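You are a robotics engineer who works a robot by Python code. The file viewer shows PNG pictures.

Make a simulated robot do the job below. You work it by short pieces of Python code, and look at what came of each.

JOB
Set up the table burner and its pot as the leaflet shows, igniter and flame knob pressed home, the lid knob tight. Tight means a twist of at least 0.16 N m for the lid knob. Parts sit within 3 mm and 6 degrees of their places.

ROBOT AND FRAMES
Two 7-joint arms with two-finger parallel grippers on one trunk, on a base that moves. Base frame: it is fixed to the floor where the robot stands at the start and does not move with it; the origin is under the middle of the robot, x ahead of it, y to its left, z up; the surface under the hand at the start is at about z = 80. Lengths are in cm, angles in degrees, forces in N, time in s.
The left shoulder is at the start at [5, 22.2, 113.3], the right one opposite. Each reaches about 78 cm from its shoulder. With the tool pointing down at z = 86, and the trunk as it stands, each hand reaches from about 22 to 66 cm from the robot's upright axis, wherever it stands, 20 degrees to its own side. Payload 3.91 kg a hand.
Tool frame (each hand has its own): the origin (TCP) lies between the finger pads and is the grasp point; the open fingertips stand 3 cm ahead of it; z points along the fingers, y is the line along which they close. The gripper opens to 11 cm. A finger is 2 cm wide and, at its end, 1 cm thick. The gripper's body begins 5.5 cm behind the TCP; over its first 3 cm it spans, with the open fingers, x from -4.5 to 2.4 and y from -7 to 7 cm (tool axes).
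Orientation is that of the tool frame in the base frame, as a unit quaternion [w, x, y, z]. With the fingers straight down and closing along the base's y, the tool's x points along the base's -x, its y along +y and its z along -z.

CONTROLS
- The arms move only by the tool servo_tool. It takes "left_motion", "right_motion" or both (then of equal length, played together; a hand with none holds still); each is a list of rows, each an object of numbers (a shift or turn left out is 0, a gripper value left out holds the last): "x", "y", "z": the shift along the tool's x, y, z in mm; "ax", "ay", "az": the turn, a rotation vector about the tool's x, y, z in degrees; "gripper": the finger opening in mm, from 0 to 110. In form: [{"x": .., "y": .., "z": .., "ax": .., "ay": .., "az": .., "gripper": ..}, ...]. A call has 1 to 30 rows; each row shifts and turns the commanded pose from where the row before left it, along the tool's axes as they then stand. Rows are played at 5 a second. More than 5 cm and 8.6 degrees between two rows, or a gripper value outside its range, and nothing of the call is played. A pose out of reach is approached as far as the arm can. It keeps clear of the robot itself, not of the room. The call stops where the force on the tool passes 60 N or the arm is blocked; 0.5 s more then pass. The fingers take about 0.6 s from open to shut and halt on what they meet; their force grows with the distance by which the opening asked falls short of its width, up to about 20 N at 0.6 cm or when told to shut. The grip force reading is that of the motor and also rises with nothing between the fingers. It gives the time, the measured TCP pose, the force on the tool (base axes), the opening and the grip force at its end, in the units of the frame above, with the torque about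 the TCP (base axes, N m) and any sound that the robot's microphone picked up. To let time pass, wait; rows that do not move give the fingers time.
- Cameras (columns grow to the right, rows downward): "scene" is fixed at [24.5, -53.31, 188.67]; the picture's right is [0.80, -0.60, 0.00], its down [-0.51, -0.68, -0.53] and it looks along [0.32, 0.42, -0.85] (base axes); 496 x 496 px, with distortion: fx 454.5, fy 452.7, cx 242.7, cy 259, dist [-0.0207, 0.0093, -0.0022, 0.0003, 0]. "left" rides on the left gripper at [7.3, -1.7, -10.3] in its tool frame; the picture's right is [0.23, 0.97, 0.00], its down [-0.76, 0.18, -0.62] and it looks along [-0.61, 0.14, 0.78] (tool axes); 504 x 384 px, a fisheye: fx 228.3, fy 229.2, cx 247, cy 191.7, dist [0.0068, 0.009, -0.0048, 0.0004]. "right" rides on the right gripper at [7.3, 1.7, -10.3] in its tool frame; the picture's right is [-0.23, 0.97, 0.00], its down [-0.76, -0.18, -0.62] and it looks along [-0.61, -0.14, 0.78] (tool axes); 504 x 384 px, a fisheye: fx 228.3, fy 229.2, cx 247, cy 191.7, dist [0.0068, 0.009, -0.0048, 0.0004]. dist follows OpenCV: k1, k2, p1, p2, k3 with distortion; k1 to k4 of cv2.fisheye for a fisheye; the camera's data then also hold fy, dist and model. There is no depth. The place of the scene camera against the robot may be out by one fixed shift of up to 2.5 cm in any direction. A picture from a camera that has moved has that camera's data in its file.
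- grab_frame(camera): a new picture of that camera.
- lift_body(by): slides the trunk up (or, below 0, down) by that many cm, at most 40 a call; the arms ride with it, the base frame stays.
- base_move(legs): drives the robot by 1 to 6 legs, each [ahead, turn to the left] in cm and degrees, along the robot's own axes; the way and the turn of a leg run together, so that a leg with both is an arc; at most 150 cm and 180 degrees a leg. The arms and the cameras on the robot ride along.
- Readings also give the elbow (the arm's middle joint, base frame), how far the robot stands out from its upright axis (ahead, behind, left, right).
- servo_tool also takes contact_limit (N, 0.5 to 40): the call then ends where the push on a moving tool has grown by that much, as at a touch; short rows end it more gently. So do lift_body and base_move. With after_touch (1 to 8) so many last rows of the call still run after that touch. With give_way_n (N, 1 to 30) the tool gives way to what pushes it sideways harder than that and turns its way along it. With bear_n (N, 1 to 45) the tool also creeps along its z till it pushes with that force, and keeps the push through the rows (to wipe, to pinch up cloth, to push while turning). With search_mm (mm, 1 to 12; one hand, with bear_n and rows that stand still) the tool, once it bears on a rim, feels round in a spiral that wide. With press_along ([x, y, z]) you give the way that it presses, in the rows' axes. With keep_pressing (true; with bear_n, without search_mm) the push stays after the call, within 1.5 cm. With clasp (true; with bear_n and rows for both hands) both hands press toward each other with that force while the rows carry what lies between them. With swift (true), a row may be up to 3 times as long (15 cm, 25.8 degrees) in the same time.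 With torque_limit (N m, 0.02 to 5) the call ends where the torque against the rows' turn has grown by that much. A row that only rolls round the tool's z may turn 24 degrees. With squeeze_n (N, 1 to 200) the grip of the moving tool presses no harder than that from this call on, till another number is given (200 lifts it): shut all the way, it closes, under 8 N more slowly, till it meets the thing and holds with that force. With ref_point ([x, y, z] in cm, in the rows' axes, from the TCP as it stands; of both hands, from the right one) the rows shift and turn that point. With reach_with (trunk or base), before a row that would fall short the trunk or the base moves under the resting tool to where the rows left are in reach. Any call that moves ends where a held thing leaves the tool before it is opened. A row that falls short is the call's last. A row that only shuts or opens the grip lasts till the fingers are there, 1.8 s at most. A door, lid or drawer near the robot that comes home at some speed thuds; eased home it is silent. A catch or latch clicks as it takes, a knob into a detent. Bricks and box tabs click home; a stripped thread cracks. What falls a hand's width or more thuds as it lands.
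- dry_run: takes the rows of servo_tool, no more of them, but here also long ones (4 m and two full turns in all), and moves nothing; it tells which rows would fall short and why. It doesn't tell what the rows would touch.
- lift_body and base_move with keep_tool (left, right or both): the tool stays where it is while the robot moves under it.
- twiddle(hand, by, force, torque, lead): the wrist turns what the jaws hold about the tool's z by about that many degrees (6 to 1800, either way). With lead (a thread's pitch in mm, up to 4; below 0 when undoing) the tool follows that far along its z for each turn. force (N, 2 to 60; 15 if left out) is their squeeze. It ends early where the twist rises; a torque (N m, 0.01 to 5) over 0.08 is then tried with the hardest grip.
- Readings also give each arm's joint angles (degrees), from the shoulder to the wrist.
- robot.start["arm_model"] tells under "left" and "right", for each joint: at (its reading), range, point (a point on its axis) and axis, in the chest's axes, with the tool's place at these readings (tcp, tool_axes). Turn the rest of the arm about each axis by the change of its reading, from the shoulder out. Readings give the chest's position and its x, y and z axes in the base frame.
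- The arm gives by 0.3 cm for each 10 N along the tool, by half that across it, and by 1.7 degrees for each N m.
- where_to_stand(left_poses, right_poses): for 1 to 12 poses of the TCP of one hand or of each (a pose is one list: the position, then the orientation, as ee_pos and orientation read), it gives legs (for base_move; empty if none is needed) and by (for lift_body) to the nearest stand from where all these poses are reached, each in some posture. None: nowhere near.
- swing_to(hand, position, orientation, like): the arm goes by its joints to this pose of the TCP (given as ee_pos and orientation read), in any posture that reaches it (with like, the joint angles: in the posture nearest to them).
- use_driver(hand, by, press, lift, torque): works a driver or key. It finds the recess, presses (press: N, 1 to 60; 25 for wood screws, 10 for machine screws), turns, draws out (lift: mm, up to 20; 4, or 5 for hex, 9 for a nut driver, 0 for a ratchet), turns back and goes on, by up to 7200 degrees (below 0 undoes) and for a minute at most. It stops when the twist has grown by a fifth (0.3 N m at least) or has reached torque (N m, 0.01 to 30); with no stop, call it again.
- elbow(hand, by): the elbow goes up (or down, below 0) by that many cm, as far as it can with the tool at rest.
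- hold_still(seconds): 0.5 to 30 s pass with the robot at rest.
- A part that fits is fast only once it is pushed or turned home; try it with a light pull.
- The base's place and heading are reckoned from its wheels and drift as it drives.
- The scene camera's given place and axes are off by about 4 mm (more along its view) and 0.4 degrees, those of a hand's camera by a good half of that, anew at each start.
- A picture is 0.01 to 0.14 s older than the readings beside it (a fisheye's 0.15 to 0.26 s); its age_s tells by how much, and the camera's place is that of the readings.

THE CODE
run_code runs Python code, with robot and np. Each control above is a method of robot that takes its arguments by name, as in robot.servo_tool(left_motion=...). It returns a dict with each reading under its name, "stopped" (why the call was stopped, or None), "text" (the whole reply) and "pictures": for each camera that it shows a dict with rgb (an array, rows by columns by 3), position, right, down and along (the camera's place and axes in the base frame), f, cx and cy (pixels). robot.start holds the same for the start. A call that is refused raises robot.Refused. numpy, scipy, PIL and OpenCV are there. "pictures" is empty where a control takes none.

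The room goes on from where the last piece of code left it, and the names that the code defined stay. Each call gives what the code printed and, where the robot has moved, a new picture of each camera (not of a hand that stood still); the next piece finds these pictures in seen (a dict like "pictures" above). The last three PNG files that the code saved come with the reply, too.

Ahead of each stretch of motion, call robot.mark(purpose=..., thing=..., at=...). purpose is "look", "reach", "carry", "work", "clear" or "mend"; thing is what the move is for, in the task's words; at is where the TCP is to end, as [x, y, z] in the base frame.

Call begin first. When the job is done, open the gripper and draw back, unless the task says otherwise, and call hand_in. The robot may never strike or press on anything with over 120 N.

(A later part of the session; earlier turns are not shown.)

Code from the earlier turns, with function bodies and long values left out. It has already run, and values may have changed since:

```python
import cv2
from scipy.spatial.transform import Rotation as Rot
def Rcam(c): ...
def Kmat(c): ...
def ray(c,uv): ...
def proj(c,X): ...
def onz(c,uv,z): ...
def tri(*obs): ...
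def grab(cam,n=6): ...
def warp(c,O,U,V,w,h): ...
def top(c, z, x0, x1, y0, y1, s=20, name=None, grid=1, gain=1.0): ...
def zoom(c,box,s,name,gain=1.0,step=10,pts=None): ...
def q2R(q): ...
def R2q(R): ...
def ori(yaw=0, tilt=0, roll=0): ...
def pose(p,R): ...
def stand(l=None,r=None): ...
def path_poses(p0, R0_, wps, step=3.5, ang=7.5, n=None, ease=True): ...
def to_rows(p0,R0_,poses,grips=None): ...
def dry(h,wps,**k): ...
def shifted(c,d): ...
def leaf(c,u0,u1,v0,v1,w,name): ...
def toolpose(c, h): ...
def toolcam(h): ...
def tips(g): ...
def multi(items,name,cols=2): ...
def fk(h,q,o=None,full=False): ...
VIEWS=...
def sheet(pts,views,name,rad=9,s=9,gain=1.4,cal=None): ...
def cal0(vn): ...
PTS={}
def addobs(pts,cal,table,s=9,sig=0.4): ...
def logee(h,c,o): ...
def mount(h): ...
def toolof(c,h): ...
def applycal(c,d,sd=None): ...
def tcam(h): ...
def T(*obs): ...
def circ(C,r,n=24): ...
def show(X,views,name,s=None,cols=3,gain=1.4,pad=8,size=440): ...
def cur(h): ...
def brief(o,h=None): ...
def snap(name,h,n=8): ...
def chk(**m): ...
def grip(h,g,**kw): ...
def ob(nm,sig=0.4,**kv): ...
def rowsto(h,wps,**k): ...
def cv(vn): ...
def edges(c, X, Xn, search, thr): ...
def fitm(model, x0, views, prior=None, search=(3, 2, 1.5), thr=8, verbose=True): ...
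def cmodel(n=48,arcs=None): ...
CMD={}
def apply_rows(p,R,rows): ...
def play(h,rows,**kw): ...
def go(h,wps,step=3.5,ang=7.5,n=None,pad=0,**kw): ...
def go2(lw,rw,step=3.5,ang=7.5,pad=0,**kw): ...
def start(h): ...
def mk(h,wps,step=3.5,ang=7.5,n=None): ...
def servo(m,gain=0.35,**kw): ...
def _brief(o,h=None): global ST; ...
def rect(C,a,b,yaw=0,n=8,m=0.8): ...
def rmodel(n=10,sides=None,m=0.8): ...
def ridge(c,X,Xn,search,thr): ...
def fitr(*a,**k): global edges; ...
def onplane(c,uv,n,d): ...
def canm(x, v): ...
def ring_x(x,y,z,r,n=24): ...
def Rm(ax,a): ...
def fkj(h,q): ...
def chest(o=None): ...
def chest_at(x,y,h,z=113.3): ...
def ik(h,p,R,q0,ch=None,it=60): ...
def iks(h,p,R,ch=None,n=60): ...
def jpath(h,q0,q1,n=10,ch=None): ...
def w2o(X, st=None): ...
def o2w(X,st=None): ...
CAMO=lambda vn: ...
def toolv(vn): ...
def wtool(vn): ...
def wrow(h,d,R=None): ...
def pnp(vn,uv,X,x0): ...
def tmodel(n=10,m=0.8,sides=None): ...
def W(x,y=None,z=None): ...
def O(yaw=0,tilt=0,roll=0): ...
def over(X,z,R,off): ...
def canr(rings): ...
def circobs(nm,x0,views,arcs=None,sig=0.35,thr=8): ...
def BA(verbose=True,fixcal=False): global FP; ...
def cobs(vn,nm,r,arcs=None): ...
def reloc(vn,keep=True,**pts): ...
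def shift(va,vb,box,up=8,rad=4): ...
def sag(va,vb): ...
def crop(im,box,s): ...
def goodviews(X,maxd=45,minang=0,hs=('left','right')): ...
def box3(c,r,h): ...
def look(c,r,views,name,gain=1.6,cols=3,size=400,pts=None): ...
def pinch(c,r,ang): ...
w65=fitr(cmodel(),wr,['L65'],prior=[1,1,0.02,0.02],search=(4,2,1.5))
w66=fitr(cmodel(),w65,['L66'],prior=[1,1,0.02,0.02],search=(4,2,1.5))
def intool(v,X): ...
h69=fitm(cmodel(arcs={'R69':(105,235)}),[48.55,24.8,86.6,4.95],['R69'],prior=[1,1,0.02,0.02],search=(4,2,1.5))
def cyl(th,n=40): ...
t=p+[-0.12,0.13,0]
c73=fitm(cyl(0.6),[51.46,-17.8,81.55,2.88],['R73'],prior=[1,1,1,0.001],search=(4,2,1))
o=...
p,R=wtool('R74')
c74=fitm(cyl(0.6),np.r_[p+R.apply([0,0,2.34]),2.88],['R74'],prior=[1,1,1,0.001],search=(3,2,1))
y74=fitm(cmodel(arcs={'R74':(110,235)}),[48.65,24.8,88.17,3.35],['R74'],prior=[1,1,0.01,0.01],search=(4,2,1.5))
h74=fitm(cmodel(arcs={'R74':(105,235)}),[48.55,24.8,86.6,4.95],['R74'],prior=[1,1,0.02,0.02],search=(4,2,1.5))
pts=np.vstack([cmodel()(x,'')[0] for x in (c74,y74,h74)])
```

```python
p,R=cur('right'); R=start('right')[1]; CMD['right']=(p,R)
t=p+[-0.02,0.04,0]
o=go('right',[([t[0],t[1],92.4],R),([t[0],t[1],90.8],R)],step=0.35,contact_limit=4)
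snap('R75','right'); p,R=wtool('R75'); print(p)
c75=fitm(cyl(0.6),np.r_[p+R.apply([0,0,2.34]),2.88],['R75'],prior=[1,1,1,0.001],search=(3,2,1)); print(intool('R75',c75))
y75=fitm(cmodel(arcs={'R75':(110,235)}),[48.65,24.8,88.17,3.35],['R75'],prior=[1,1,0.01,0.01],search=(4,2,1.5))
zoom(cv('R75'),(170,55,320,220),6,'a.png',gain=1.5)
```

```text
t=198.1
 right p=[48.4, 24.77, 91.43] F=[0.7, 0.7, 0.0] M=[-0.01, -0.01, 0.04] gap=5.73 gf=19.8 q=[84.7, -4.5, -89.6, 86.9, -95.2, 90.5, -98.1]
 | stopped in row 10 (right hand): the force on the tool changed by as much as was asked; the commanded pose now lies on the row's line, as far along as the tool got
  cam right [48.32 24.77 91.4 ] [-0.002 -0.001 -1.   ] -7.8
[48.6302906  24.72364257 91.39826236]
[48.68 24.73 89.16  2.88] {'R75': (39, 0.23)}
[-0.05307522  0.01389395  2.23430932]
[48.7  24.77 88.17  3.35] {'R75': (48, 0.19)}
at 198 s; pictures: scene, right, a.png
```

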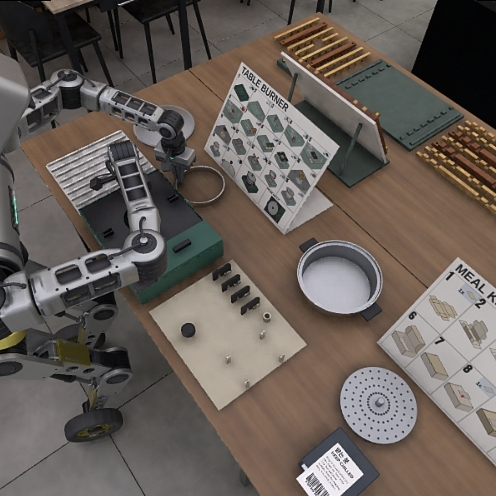

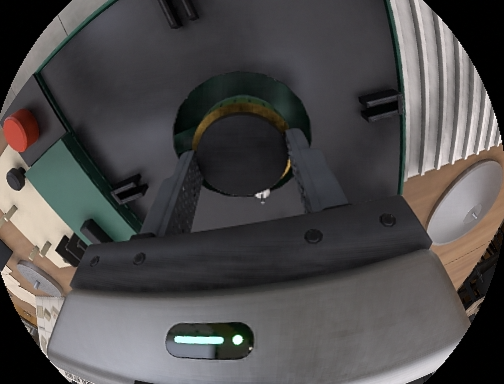

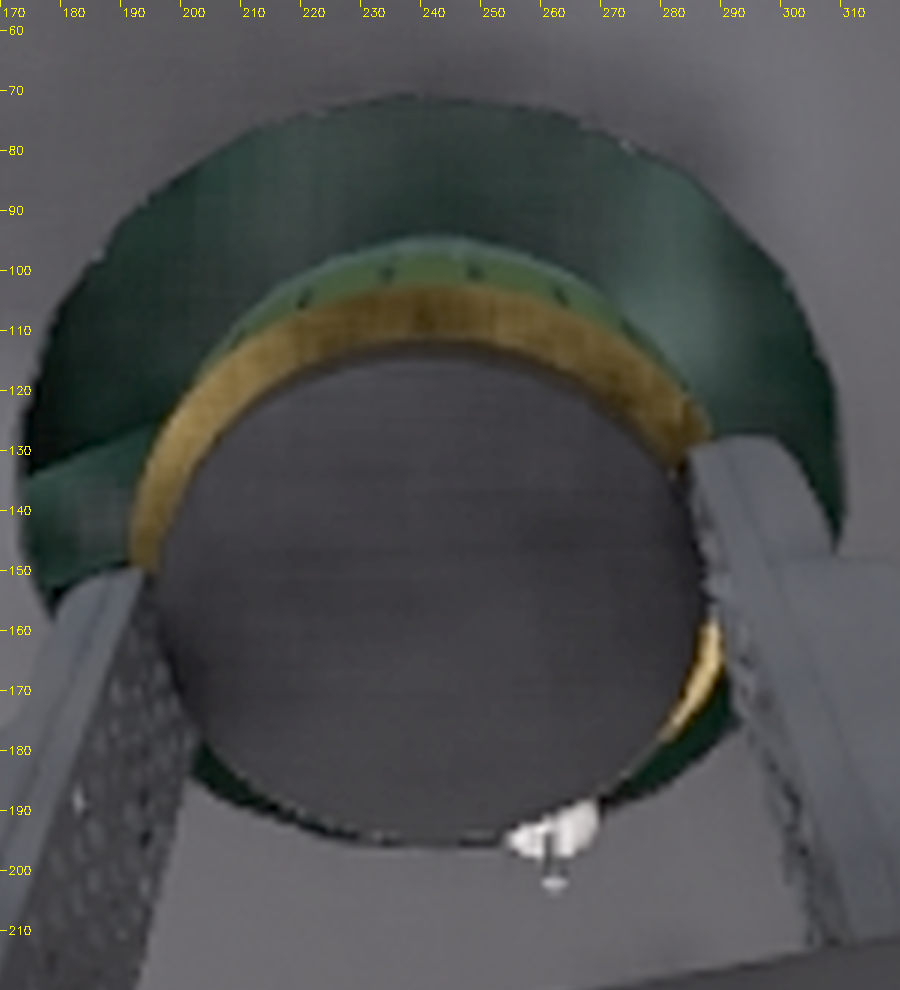

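```python
for r in goodviews([57.5,-5.7,82.5],40): print(r)
look([57.5,-5.7,82.3],9,['R13','R72','R40','L33','R46','R51'],'a.png',gain=2,size=400)
zoom(cv('R72'),(290,100,450,215),6.5,'b.png',gain=2.0,step=5)
```

```text
('R2', np.float64(27.6), 64, -127, [344.0, 90.0])
('R3', np.float64(24.5), 61, -117, [365.0, 73.0])
('R4', np.float64(17.7), 57, -118, [388.0, 45.0])
('R5', np.float64(17.4), 57, -115, [390.0, 36.0])
('R6', np.float64(20.8), 63, -114, [363.0, 34.0])
('R11', np.float64(26.3), 52, 160, [231.0, 188.0])
('R12', np.float64(22.1), 42, 160, [223.0, 232.0])
('R13', np.float64(22.1), 42, 160, [223.0, 232.0])
('R16', np.float64(33.8), 37, -158, [355.0, 224.0])
('R21', np.float64(37.9), 48, 154, [239.0, 205.0])
('L29', np.float64(33.5), 38, 150, [123.0, 174.0])
('L30', np.float64(36.1), 31, 157, [131.0, 207.0])
('L31', np.float64(35.5), 29, 157, [128.0, 216.0])
('L32', np.float64(34.9), 28, 157, [126.0, 220.0])
('L33', np.float64(35.0), 28, 157, [127.0, 220.0])
('L34', np.float64(35.0), 28, 157, [126.0, 220.0])
('L35', np.float64(35.8), 28, 157, [127.0, 219.0])
('R37', np.float64(37.7), 49, 154, [236.0, 205.0])
('R38', np.float64(23.4), 40, -161, [436.0, 136.0])
('R39', np.float64(21.4), 32, -161, [465.0, 159.0])
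('R40', np.float64(21.2), 31, -160, [467.0, 157.0])
('R46', np.float64(29.3), 43, -96, [49.0, 97.0])
('R47', np.float64(26.3), 35, -95, [20.0, 118.0])
('R48', np.float64(27.0), 37, -96, [26.0, 112.0])
('R49', np.float64(32.1), 53, 126, [153.0, 162.0])
('R50', np.float64(29.7), 48, 127, [144.0, 176.0])
('R51', np.float64(26.4), 42, 127, [131.0, 199.0])
('R52', np.float64(26.4), 42, 127, [131.0, 199.0])
('R53', np.float64(34.6), 52, -165, [311.0, 175.0])
('L55', np.float64(27.7), 50, 138, [117.0, 146.0])
('R55', np.float64(34.5), 52, -165, [311.0, 176.0])
('L56', np.float64(26.0), 47, 137, [106.0, 153.0])
('R56', np.float64(34.5), 52, -165, [311.0, 176.0])
('R57', np.float64(34.5), 52, -165, [311.0, 176.0])
('R61', np.float64(34.5), 52, -165, [312.0, 176.0])
('R62', np.float64(34.5), 52, -165, [311.0, 176.0])
('R63', np.float64(34.5), 52, -165, [311.0, 176.0])
('R64', np.float64(34.5), 52, -165, [311.0, 176.0])
('R71', np.float64(23.1), 46, -141, [384.0, 162.0])
('R72', np.float64(23.1), 46, -141, [384.0, 161.0])
('R73', np.float64(19.9), 35, -142, [408.0, 199.0])
at 198 s; pictures: a.png, b.png
```

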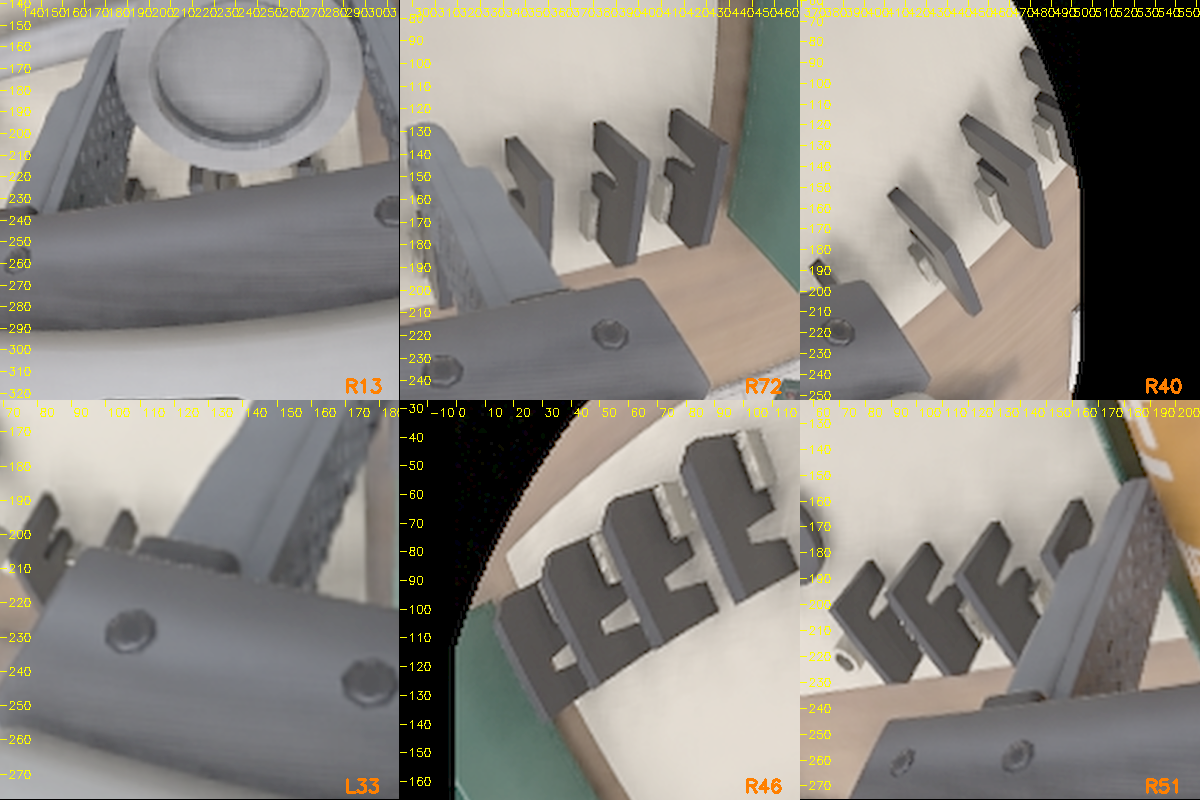

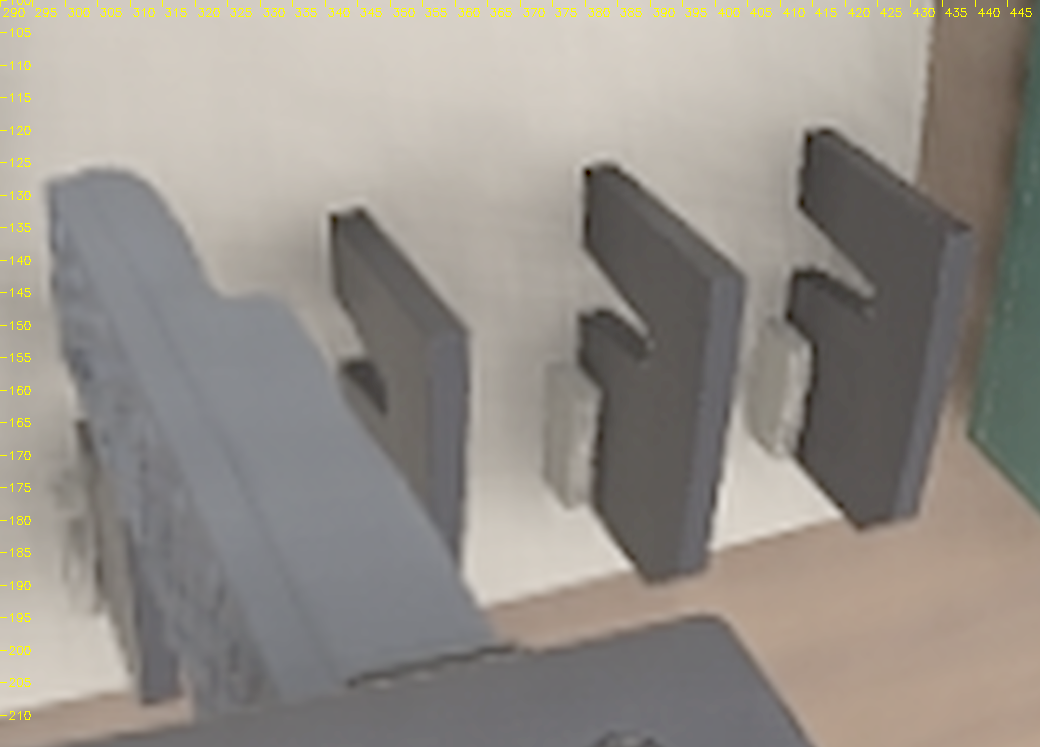

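```python
zoom(cv('R46'),(5,35,125,145),8.5,'a.png',gain=2.2,step=5)
zoom(cv('R51'),(75,155,175,235),10,'b.png',gain=2.2,step=5)
zoom(cv('R5'),(280,0,470,130),5.5,'c.png',gain=2.0,step=10)
```

```text
at 198 s; pictures: a.png, b.png, c.png
```

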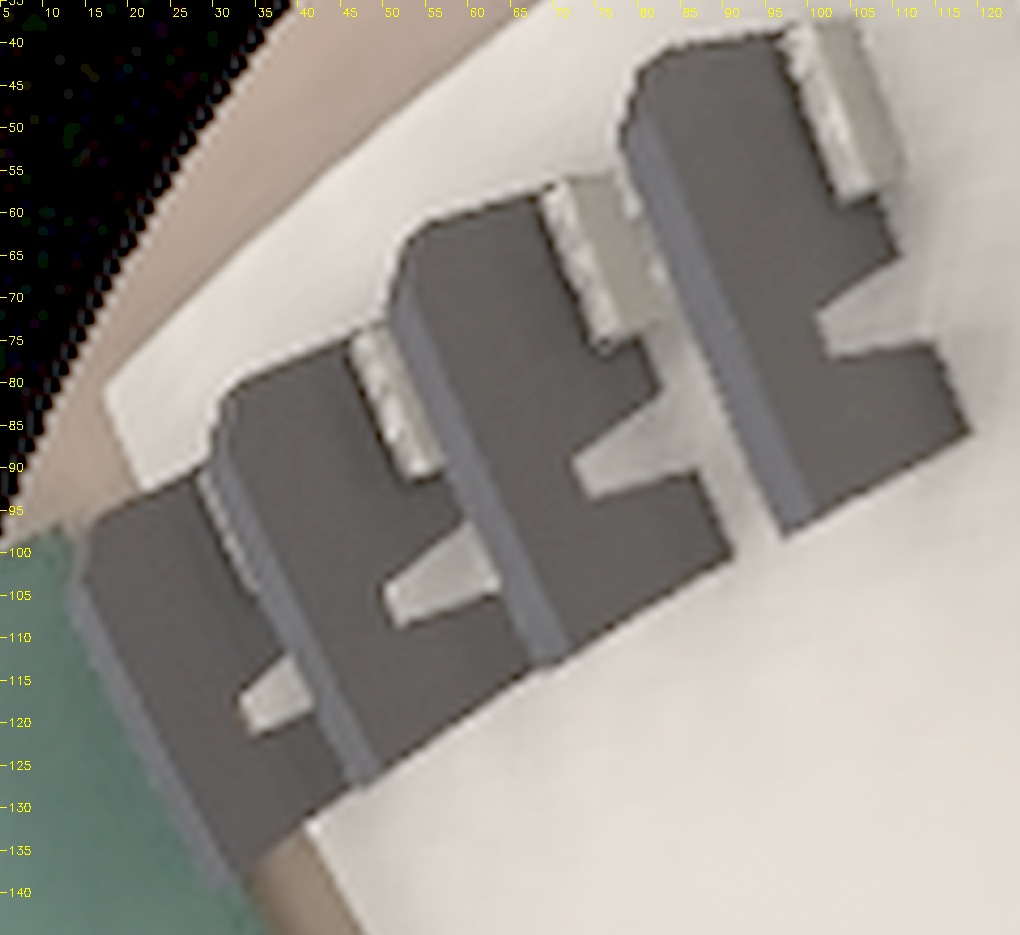

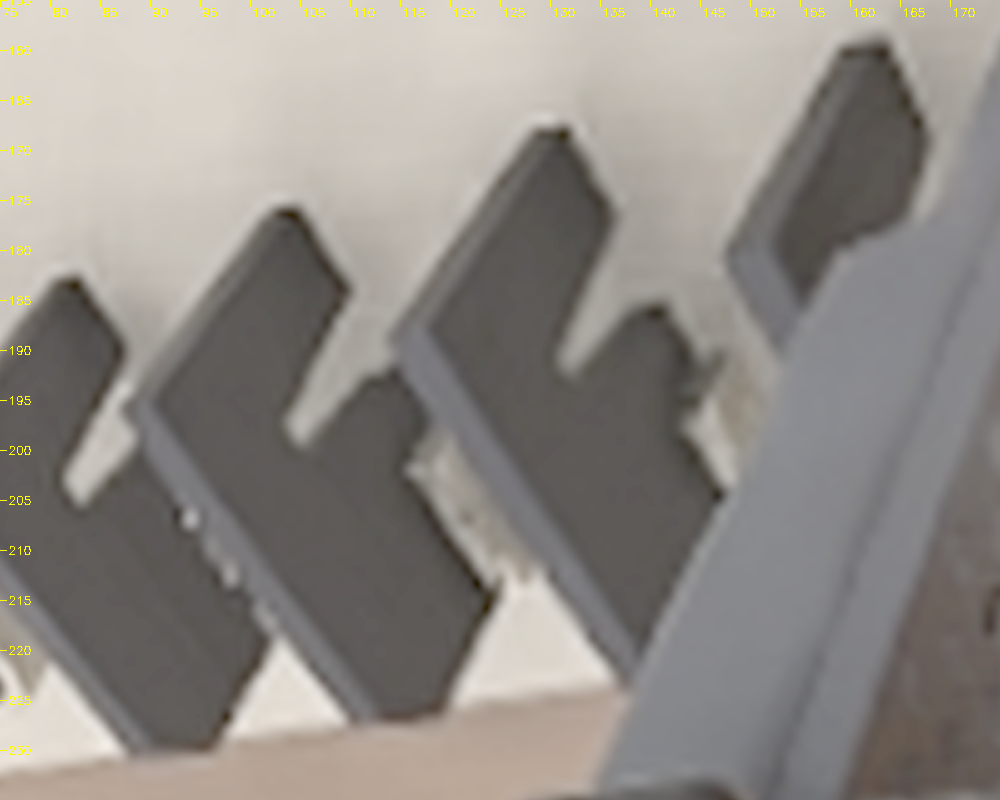

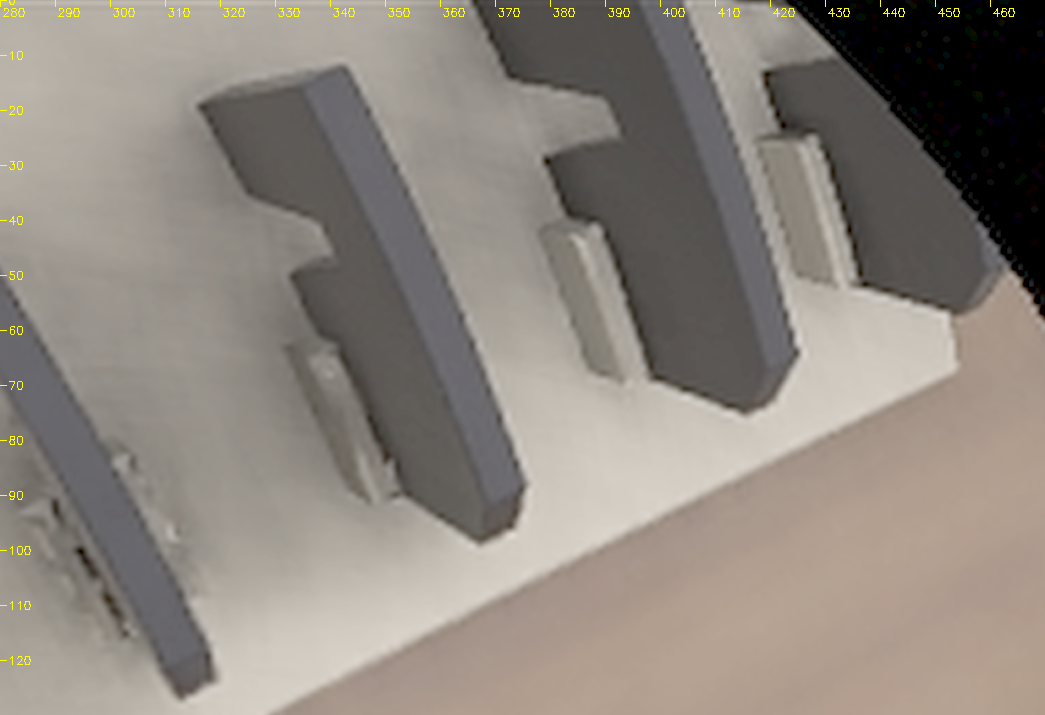

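```python
pairs=[((71.5,112.3),(334.5,14.5)),((91.5,100.3),(316,19)),((87,90.5),(325,35)),((75,93.5),(338,40)),((83,80.5),(332.7,50)),((53,69.5),(368,91.5)),((55,61),(367,99))]
for a,b in pairs: print(T(('R46',a),('R5',b)))
def rectify(v,o,e1,e2,w,h,s=60,gain=2):
    j,i=np.meshgrid(np.arange(int(w*s)),np.arange(int(h*s)))
    X=np.array(o,float)+j[...,None]/s*np.array(e1,float)+(h-i[...,None]/s)*np.array(e2,float)
    uv=proj(cv(v),X.reshape(-1,3)).reshape(*j.shape,2).astype(np.float32)
    im=cv2.remap(cv(v)['rgb'],uv[...,0],uv[...,1],cv2.INTER_LANCZOS4); im=np.ascontiguousarray((255*(im/255.)**(1/gain)).astype(np.uint8))
    for k in range(int(w)+1): cv2.line(im,(k*s,0),(k*s,im.shape[0]),(255,255,0),1)
    for k in range(int(h)+1): cv2.line(im,(0,int((h-k)*s)),(im.shape[1],int((h-k)*s)),(255,255,0),1)
    return im
```

```text
(array([54.64, -9.3 , 83.87]), [0.01, 0.01])
(array([54.66, -9.34, 80.11]), [0.05, 0.05])
(array([55.95, -9.35, 80.18]), [0.07, 0.07])
(array([56.29, -9.31, 82.22]), [0.09, 0.09])
(array([57.22, -9.34, 80.12]), [0.07, 0.07])
(array([59.57, -9.47, 84.1 ]), [0.11, 0.11])
(array([60.37, -9.46, 83.37]), [0.11, 0.11])
at 198 s; pictures: none, as the robot has not moved
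```

```python
def hz(v,c,r=2.5,size=400,gain=2.4): 
    w=cv(v); uv=proj(w,np.array([c],float))[0]; return uv
items=[('L63',(48.58,34.8,88.2)),('L64',(48.58,34.8,87.2)),('R75',(48.58,34.8,87.2)),('R69',(48.58,34.8,87.2))]
zoom(cv('L62'),(240,145,305,200),14,'a.png',gain=2.5,step=5)
zoom(cv('R69'),(358,88,420,138),15,'b.png',gain=2.5,step=5)
zoom(cv('L64'),(240,108,292,150),18,'c.png',gain=2.5,step=5)
```

```text
at 198 s; pictures: a.png, b.png, c.png
```

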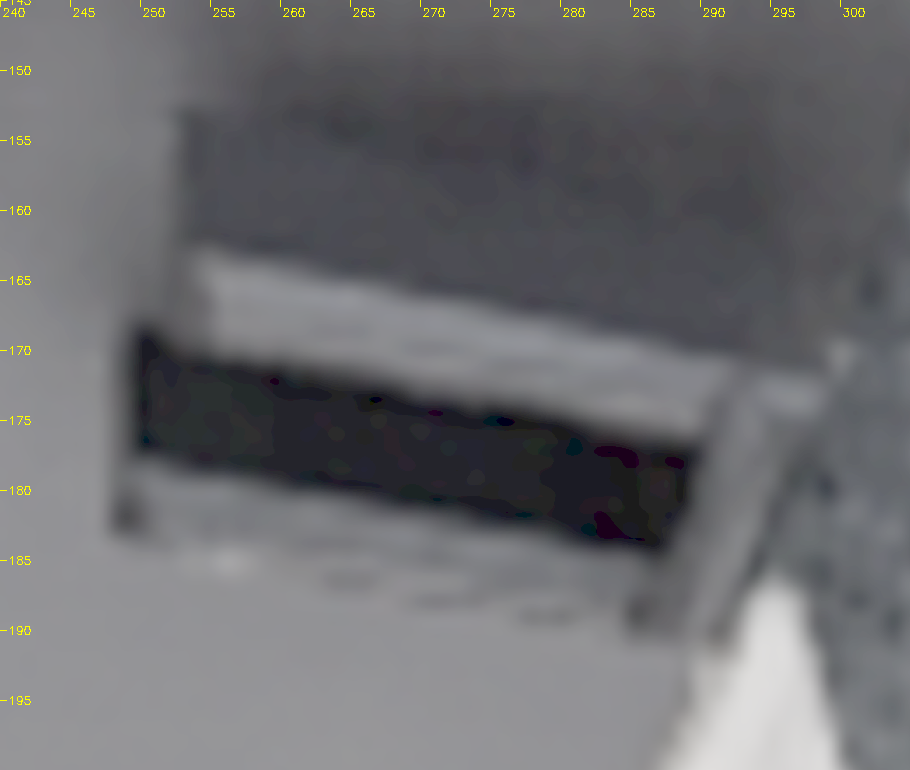

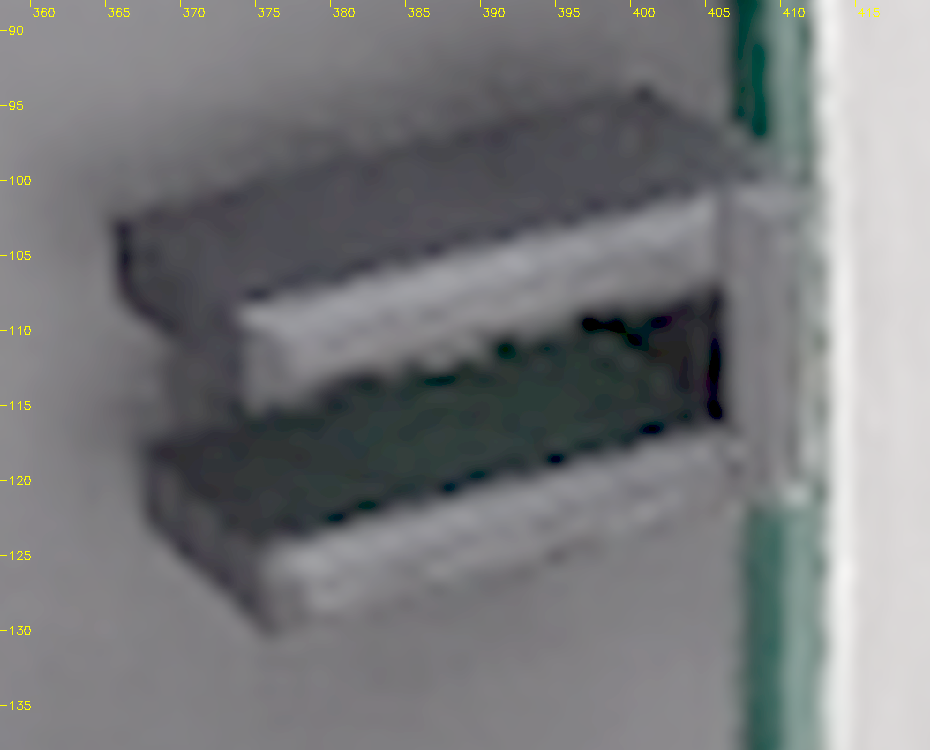

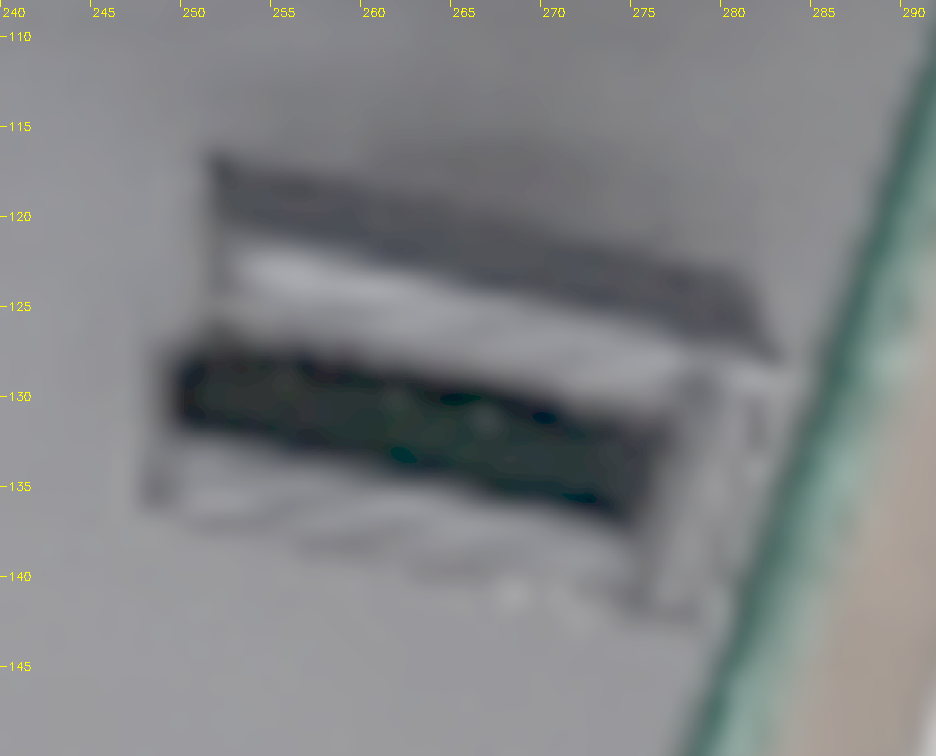

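```python
zp=86.6
h64=fitm(cmodel(),[48.6,24.75,zp,4.95],['L64'],prior=[1,1,0.01,0.01])
for v,h,pts in (('R69',h69,dict(nb_in=(365.5,102.5),nb_out=(401,94),fb_in_inner=(367.7,118),fb_in_outer=(368.2,122.8))),('L64',h64,dict(nb_in=(251.8,116.5),nb_out=(281,123)))):
    for k,uv in pts.items(): print(v,k,(onz(cv(v),uv,zp)-h[:3]).round(2))
for zt in (87.6,87.8,88.0):
  print(zt)
  for v,h,pts in (('R69',h69,dict(nt_in=(373.7,108.3),nt_out=(411,100),ft_in=(376,130.5),ft_out=(412,121.5),slot_end_n=(406,107),slot_end_f=(406,116),slot_in_f=(375,124.5),slot_in_n=(374.5,115.5))),('L64',h64,dict(nt_in=(252,121),nt_out=(283.7,128.3),ft_in=(247.8,136.3),slot_end_f=(275,137)))):
    for k,uv in pts.items(): print('  ',v,k,(onz(cv(v),uv,zt)-h[:3]).round(2))
```

```text
[48.71 24.71 86.6   4.98] {'L64': (44, 0.17)}
R69 nb_in [-0.63  8.91 -0.  ]
R69 nb_out [-0.61 11.8  -0.  ]
R69 fb_in_inner [ 0.51  8.94 -0.  ]
R69 fb_in_outer [ 0.87  8.93 -0.  ]
L64 nb_in [-0.68  8.91 -0.  ]
L64 nb_out [-0.72 11.72 -0.  ]
87.6
   R69 nt_in [-0.56  8.99  1.  ]
   R69 nt_out [-0.48 11.94  1.  ]
   R69 ft_in [1.02 9.01 1.  ]
   R69 ft_out [ 1.1  11.99  1.  ]
   R69 slot_end_n [-0.08 11.49  1.  ]
   R69 slot_end_f [ 0.57 11.47  1.  ]
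   R69 slot_in_f [0.57 8.97 1.  ]
   R69 slot_in_n [-0.06  8.99  1.  ]
   L64 nt_in [-0.62  8.9   1.  ]
   L64 nt_out [-0.63 11.84  1.  ]
   L64 ft_in [0.91 8.89 1.  ]
   L64 slot_end_f [ 0.4  11.33  1.  ]
87.8
   R69 nt_in [-0.65  8.89  1.2 ]
   R69 nt_out [-0.58 11.8   1.2 ]
   R69 ft_in [0.9  8.91 1.2 ]
   R69 ft_out [ 0.98 11.85  1.2 ]
   R69 slot_end_n [-0.18 11.36  1.2 ]
   R69 slot_end_f [ 0.46 11.33  1.2 ]
   R69 slot_in_f [0.46 8.87 1.2 ]
   R69 slot_in_n [-0.16  8.89  1.2 ]
   L64 nt_in [-0.69  8.87  1.2 ]
   L64 nt_out [-0.7  11.78  1.2 ]
   L64 ft_in [0.82 8.86 1.2 ]
   L64 slot_end_f [ 0.32 11.27  1.2 ]
88.0
   R69 nt_in [-0.75  8.79  1.4 ]
   R69 nt_out [-0.68 11.65  1.4 ]
   R69 ft_in [0.78 8.81 1.4 ]
   R69 ft_out [ 0.86 11.7   1.4 ]
   R69 slot_end_n [-0.28 11.22  1.4 ]
   R69 slot_end_f [ 0.34 11.2   1.4 ]
   R69 slot_in_f [0.34 8.77 1.4 ]
   R69 slot_in_n [-0.27  8.8   1.4 ]
   L64 nt_in [-0.77  8.84  1.4 ]
   L64 nt_out [-0.77 11.72  1.4 ]
   L64 ft_in [0.73 8.84 1.4 ]
   L64 slot_end_f [ 0.23 11.22  1.4 ]
at 198 s; pictures: none, as the robot has not moved
```

```python
SL,SH,STh=5.72,3.85,0.55
def sframe(x):
    a=np.radians(x[3]); return np.array([np.cos(a),np.sin(a),0]),np.array([-np.sin(a),np.cos(a),0])
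def spt(x,u,s,z):
    e,n=sframe(x); return np.array(x[:3])+np.outer(np.atleast_1d(u)-SL/2,e)+np.outer(np.atleast_1d(s)*np.ones_like(np.atleast_1d(u))*STh/2,n)+np.outer(np.atleast_1d(z),[0,0,1])
def segs(x,L,n=8,m=0.12):
    X=[];Xn=[]
    for a,b in L:
        A_=spt(x,*a)[0]; B_=spt(x,*b)[0]; k=max(2,int(round(np.linalg.norm(B_-A_)*2.5))); t=np.linspace(m,1-m,k)[:,None]
        X.append(A_+t*(B_-A_)); Xn.append(A_+(t+0.01)*(B_-A_))
    return np.vstack(X),np.vstack(Xn)
def smodel(x,v):
    # x: centre x,y, bottom z, yaw ; top face outline + the near end's upright edges
    L=[((0,1,SH),(SL-0.8,1,SH)),((0,-1,SH),(SL-0.8,-1,SH)),((0,-1,SH),(0,1,SH))]
    e,n=sframe(x); d=cv(v)['position']-x[:3]; s=np.sign(d@n)
    if d@e<-SL/2: L+=[((0,s,0),(0,s,SH)),((0,-s,0),(0,-s,SH)),((0,-1,0),(0,1,0))]
    else: L+=[((0,s,0),(0,s,SH))]
    if abs(d@n)>4: L+=[((SL,s,1.3),(SL,s,SH-0.8)),((0,s,0),(1.3,s,0))]
    return segs(x,L)
SP=[]
for y0,vs in ((-0.8,['R72','R46','R64']),(-4.95,['R72','R46','R5','R64','R51']),(-9.07,['R5','R46','R64','R51','R40']),(-13.2,['R5','R46','R64','R11'])):
    x=fitm(smodel,[57.5,y0,80.15,0],vs,prior=[.5,.5,0.1,2],search=(3,2,1.2)); SP.append(x)
pts=np.vstack([smodel(x,'R72')[0] for x in SP]); zoom(cv('R72'),(290,100,450,215),6.5,'a.png',gain=2.0,pts=proj(cv('R72'),pts))
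pts=np.vstack([smodel(x,'R5')[0] for x in SP]); zoom(cv('R5'),(250,0,470,135),5,'b.png',gain=2.0,pts=proj(cv('R5'),pts))
pts=np.vstack([smodel(x,'R64')[0] for x in SP]); zoom(cv('R64'),(245,145,335,215),10,'c.png',gain=2.0,pts=proj(cv('R64'),pts))
```

```text
[57.43 -0.65 80.05 -4.74] {'R72': (29, 0.42), 'R46': (40, 0.28), 'R64': (13, 0.38)}
[57.46 -5.05 80.55  0.61] {'R72': (55, 0.18), 'R46': (31, 0.4), 'R5': (28, 0.14), 'R64': (24, 0.67), 'R51': (49, 0.11)}
[57.46 -9.22 80.54 -0.18] {'R5': (55, 0.27), 'R46': (34, 0.6), 'R64': (44, 0.33), 'R51': (52, 0.15), 'R40': (43, 0.28)}
[ 57.52 -13.38  80.13   0.18] {'R5': (46, 0.4), 'R46': (43, 0.32), 'R64': (46, 0.41), 'R11': (26, 0.48)}
at 198 s; pictures: a.png, b.png, c.png
```

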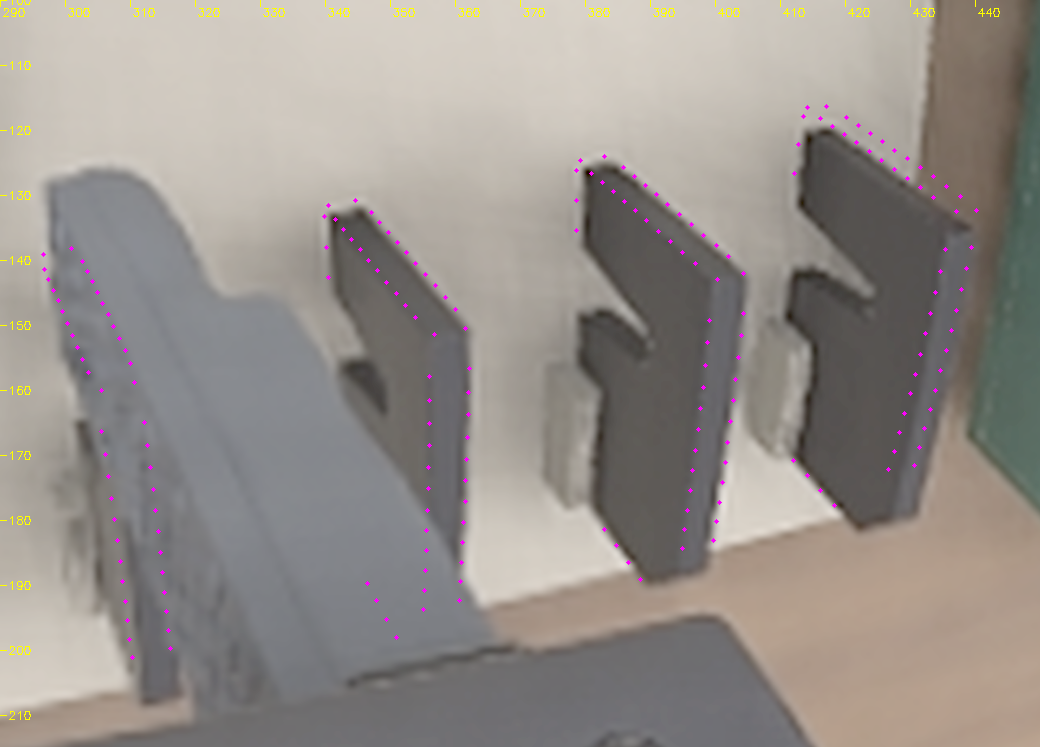

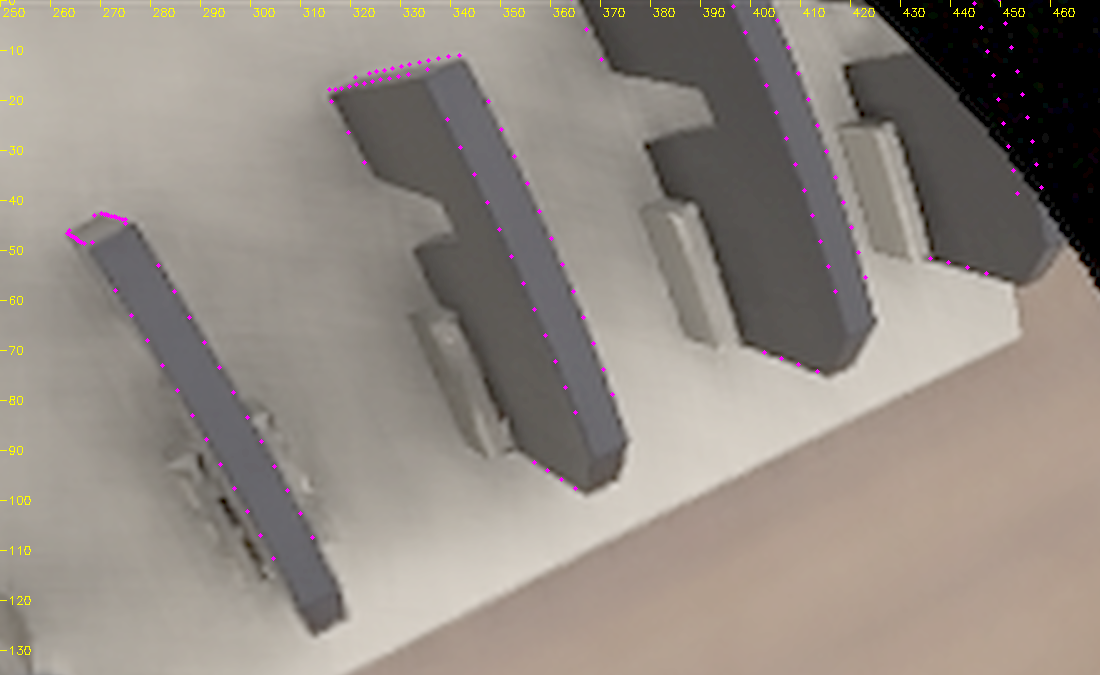

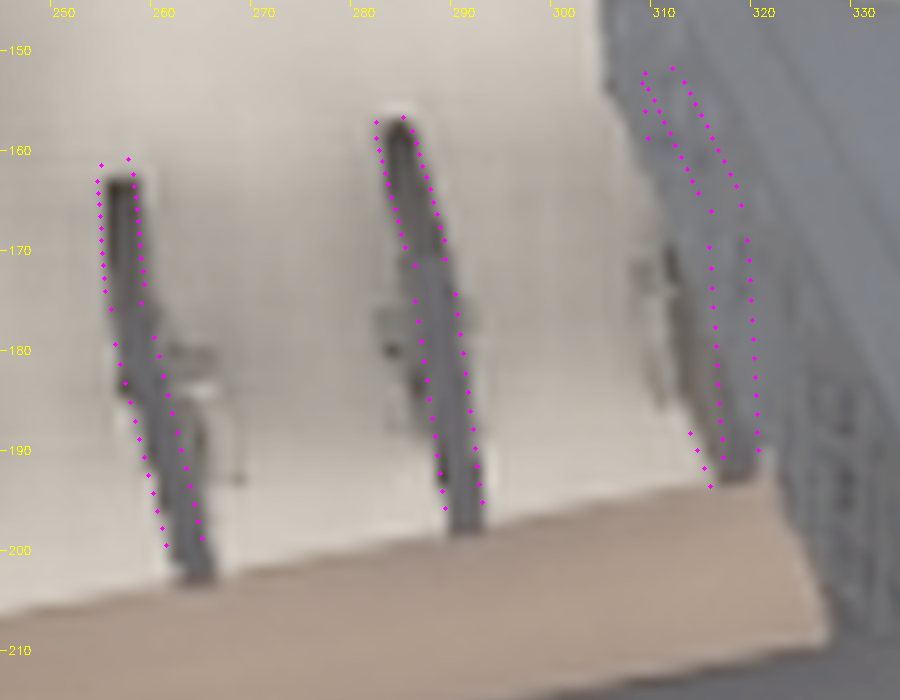

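```python
p,R=start('right')
robot.mark(purpose='clear',thing='burner cap',at=[float(p[0]),float(p[1]),94.0])
o=play('right',[dict(gripper=66),dict(z=0.0),dict(z=-10),dict(z=-20)])
P1=pinch((48.6,24.75),7.3,135)
robot.mark(purpose='carry',thing='wind ring (left hand); right hand reaches for a pot support',at=W(*P1,90.1).tolist())
pl=start('left')[0]
o=go2([(pl+[0.2,0,7],O(30)),(W(64,34.6,94.5),O(31)),(W(48,31,94.5),O(42)),(W(*P1,93),O(45))],
      [(W(50.5,18,96),O(-6),50),(W(56.5,3,95),O(0),24),(W(57.55,-0.85,92),O(0),22),(W(57.55,-0.85,89.5),O(0),22)],step=3.2,pad=1)
for v,h in (('L76','left'),('R76','right'),('S76','scene')): snap(v,h)
print(wtool('R76')[0],wtool('L76')[0])
```

```text
t=199.6
 right p=[48.4, 24.94, 94.44] F=[1.3, 0.2, -0.2] M=[0.01, 0.01, 0.02] gap=6.6 gf=0.1 q=[87.6, -4.9, -86.9, 86.8, -92.5, 93.1, -98.0]
  cam right [48.36 25.01 94.32] [-0.002  0.002 -1.   ] -7.7
   err vs cmd [ 0.04  0.24 -0.08] [ 0.17 -0.02  0.06]
t=202.8
 left p=[43.08, 30.0, 92.99] F=[-0.5, 0.0, -1.1] M=[0.07, 0.05, 0.0] gap=0.32 gf=19.8 q=[85.2, 48.6, -87.0, 136.8, 87.5, -91.7, 150.5]
 right p=[57.3, -0.72, 89.47] F=[-0.3, -0.2, -0.4] M=[-0.03, -0.02, 0.01] gap=2.21 gf=0.0 q=[83.4, 23.9, -87.9, 76.6, -95.6, 88.0, -145.0]
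  cam left [43.09 30.04 92.95] [-0.001 -0.001 -1.   ] 45.2
  cam right [57.28 -0.8  89.51] [-0.001  0.003 -1.   ] 0.4
   err vs cmd [-0.01  0.1  -0.05] [-0.06  0.06 -0.07]
   err vs cmd [-0.06 -0.04  0.01] [0.18 0.07 0.11]
[57.48675952 -0.88485232 89.50581806] [43.42521167 30.01350003 92.94592226]
at 203 s; pictures: scene, right, left
```

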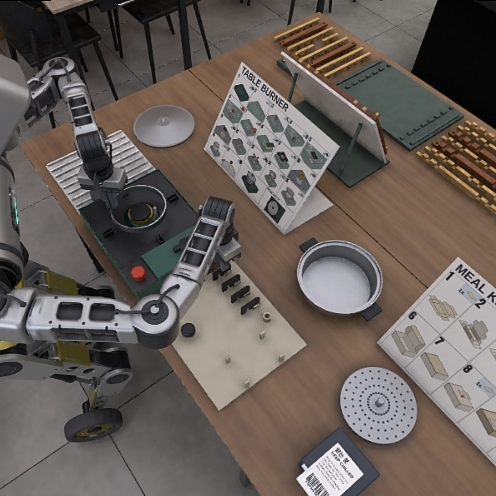

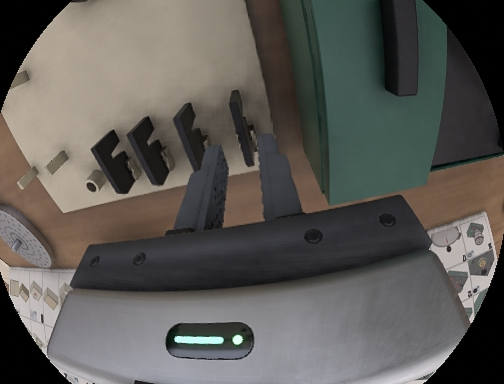

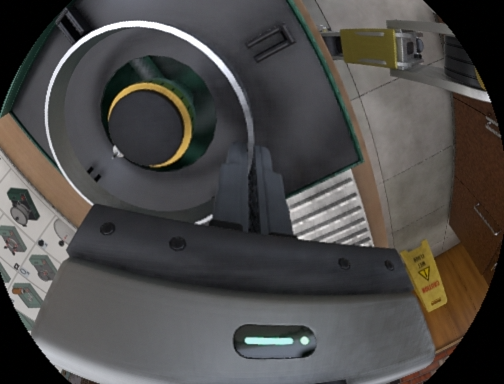

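```python
p,R=wtool('L76')
def tilted(n=48,arcs=None):
    def m(x,v):
        a=np.linspace(0,2*np.pi,n,endpoint=False) if not arcs or v not in arcs else np.radians(np.linspace(*arcs[v],n))
        Q=Rot.from_rotvec(np.radians([x[4],x[5],0]))
        f=lambda a:x[:3]+Q.apply(np.c_[x[3]*np.cos(a),x[3]*np.sin(a),0*a])
        return f(a),f(a+0.01)
    return m
w76=fitr(cmodel(),np.r_[p+R.apply([0.07,-7.3,1.68]),7.29],['L76'],prior=[1,1,0.02,0.01],search=(4,2,1.5)); print(intool('L76',w76))
w76s=fitr(tilted(),np.r_[w76,0,0],['L76','S76'],prior=[1,1,1,0.01,2,2],search=(2,1.5))
h76=fitm(cmodel(),[48.58,24.75,86.6,4.95],['L76'],prior=[1,1,0.01,0.01],search=(4,2,1.5))
y76=fitm(cmodel(),[48.65,24.8,88.17,3.35],['L76'],prior=[1,1,0.01,0.01],search=(3,2,1.5))
k76=fitm(cyl(0.6),[48.65,24.8,88.77,2.88],['L76'],prior=[1,1,0.01,0.01],search=(3,2,1.5))
pts=np.vstack([cmodel()(x,'')[0] for x in (w76,h76,y76,k76)])
zoom(cv('L76'),(30,0,310,230),3.8,'a.png',gain=1.6,pts=proj(cv('L76'),pts),step=20)
zoom(cv('R76'),(80,80,290,205),5.2,'b.png',gain=2)
```

```text
[48.71 24.89 91.11  7.29] {'L76': (31, 0.06)}
[-0.1209955  -7.35923591  1.83410792]
[48.69 24.89 91.17  7.29  0.08  0.43] {'L76': (30, 0.03), 'S76': (43, 0.25)}
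[48.68 24.68 86.6   4.95] {'L76': (47, 0.38)}
[48.75 24.76 88.17  3.39] {'L76': (48, 0.13)}
[48.77 24.7  88.77  2.89] {'L76': (40, 0.23)}
at 203 s; pictures: a.png, b.png
```

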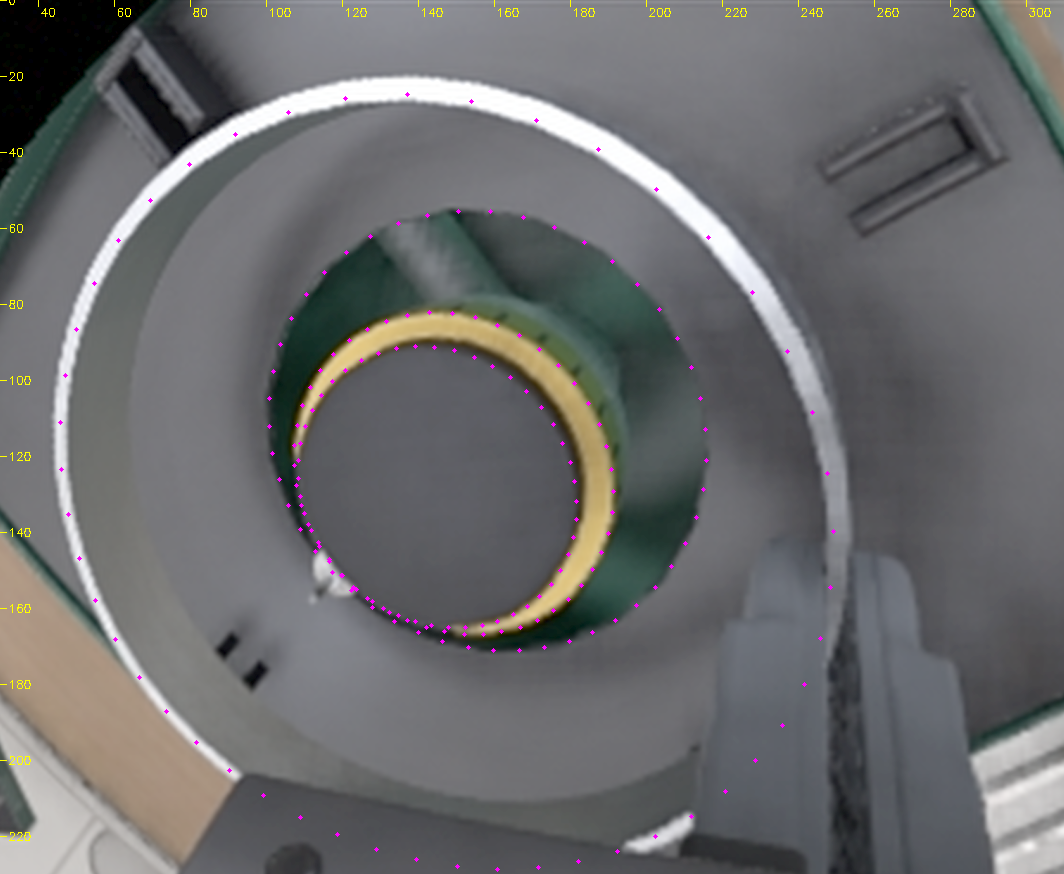

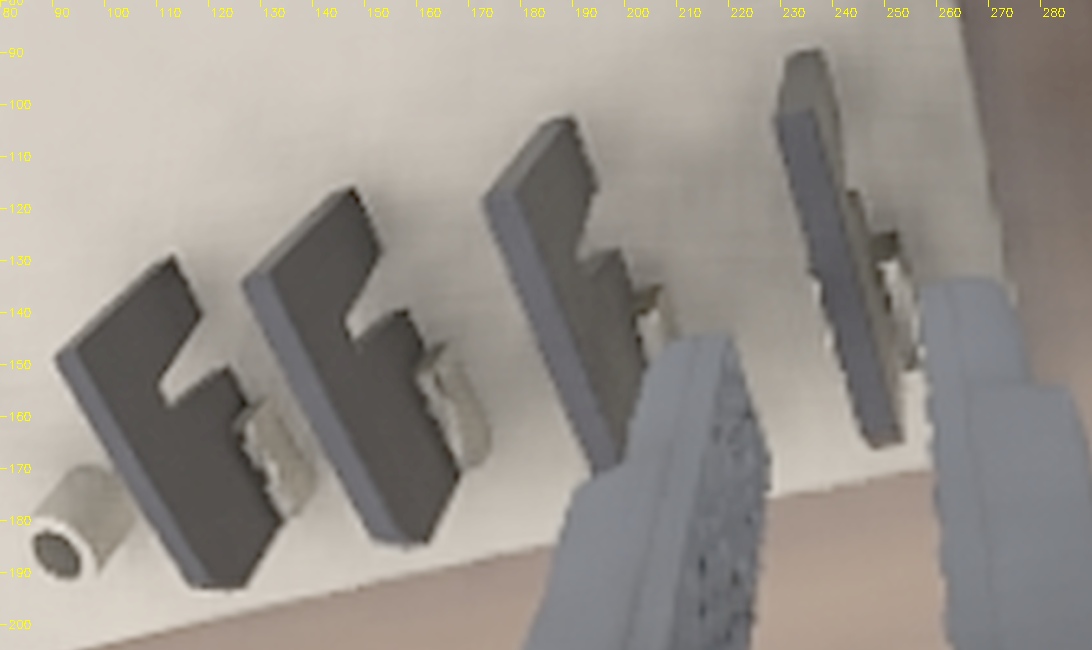

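```python
def two(a0,a1,n=40):
    def m(x,v):
        a=np.radians(np.linspace(a0,a1,n)); f=lambda a:np.vstack([x[:3]+np.c_[r*np.cos(a),r*np.sin(a),0*a] for r in (x[3],x[4])])
        return f(a),f(a+0.01)
    return m
t65=fitm(two(150,440),np.r_[w65[:3],7.1,7.5],['L65'],prior=[1,1,0.01,0.3,0.3],search=(1.5,1))
t67=fitm(two(150,370),np.r_[w66[:3],t65[3:]],['L67'],prior=[1,1,1,0.01,0.01],search=(2,1.5,1)); print(intool('L67',t67))
p,R=wtool('L76')
t76=fitm(two(165,385),np.r_[p+R.apply(intool('L67',t67)),t65[3:]],['L76'],prior=[1,1,1,0.01,0.01],search=(2,1.5,1)); print(intool('L76',t76))
zoom(cv('L76'),(30,0,310,230),3.8,'a.png',gain=1.6,pts=proj(cv('L76'),two(165,385)(t76,'')[0]),step=20)
zoom(cv('L76'),(240,15,302,70),14,'b.png',gain=2.2,step=5)
zoom(cv('L76'),(48,0,100,48),16,'c.png',gain=2.2,step=5)
```

```text
[70.41 28.66 81.87  7.12  7.47] {'L65': (72, 0.09)}
[70.48 28.75 81.9   7.12  7.46] {'L67': (74, 0.1)}
[-0.04359532 -7.27550707  1.70298098]
[48.62 24.87 91.15  7.12  7.46] {'L76': (74, 0.11)}
[-0.04100374 -7.31098254  1.79853387]
at 203 s; pictures: a.png, b.png, c.png
```

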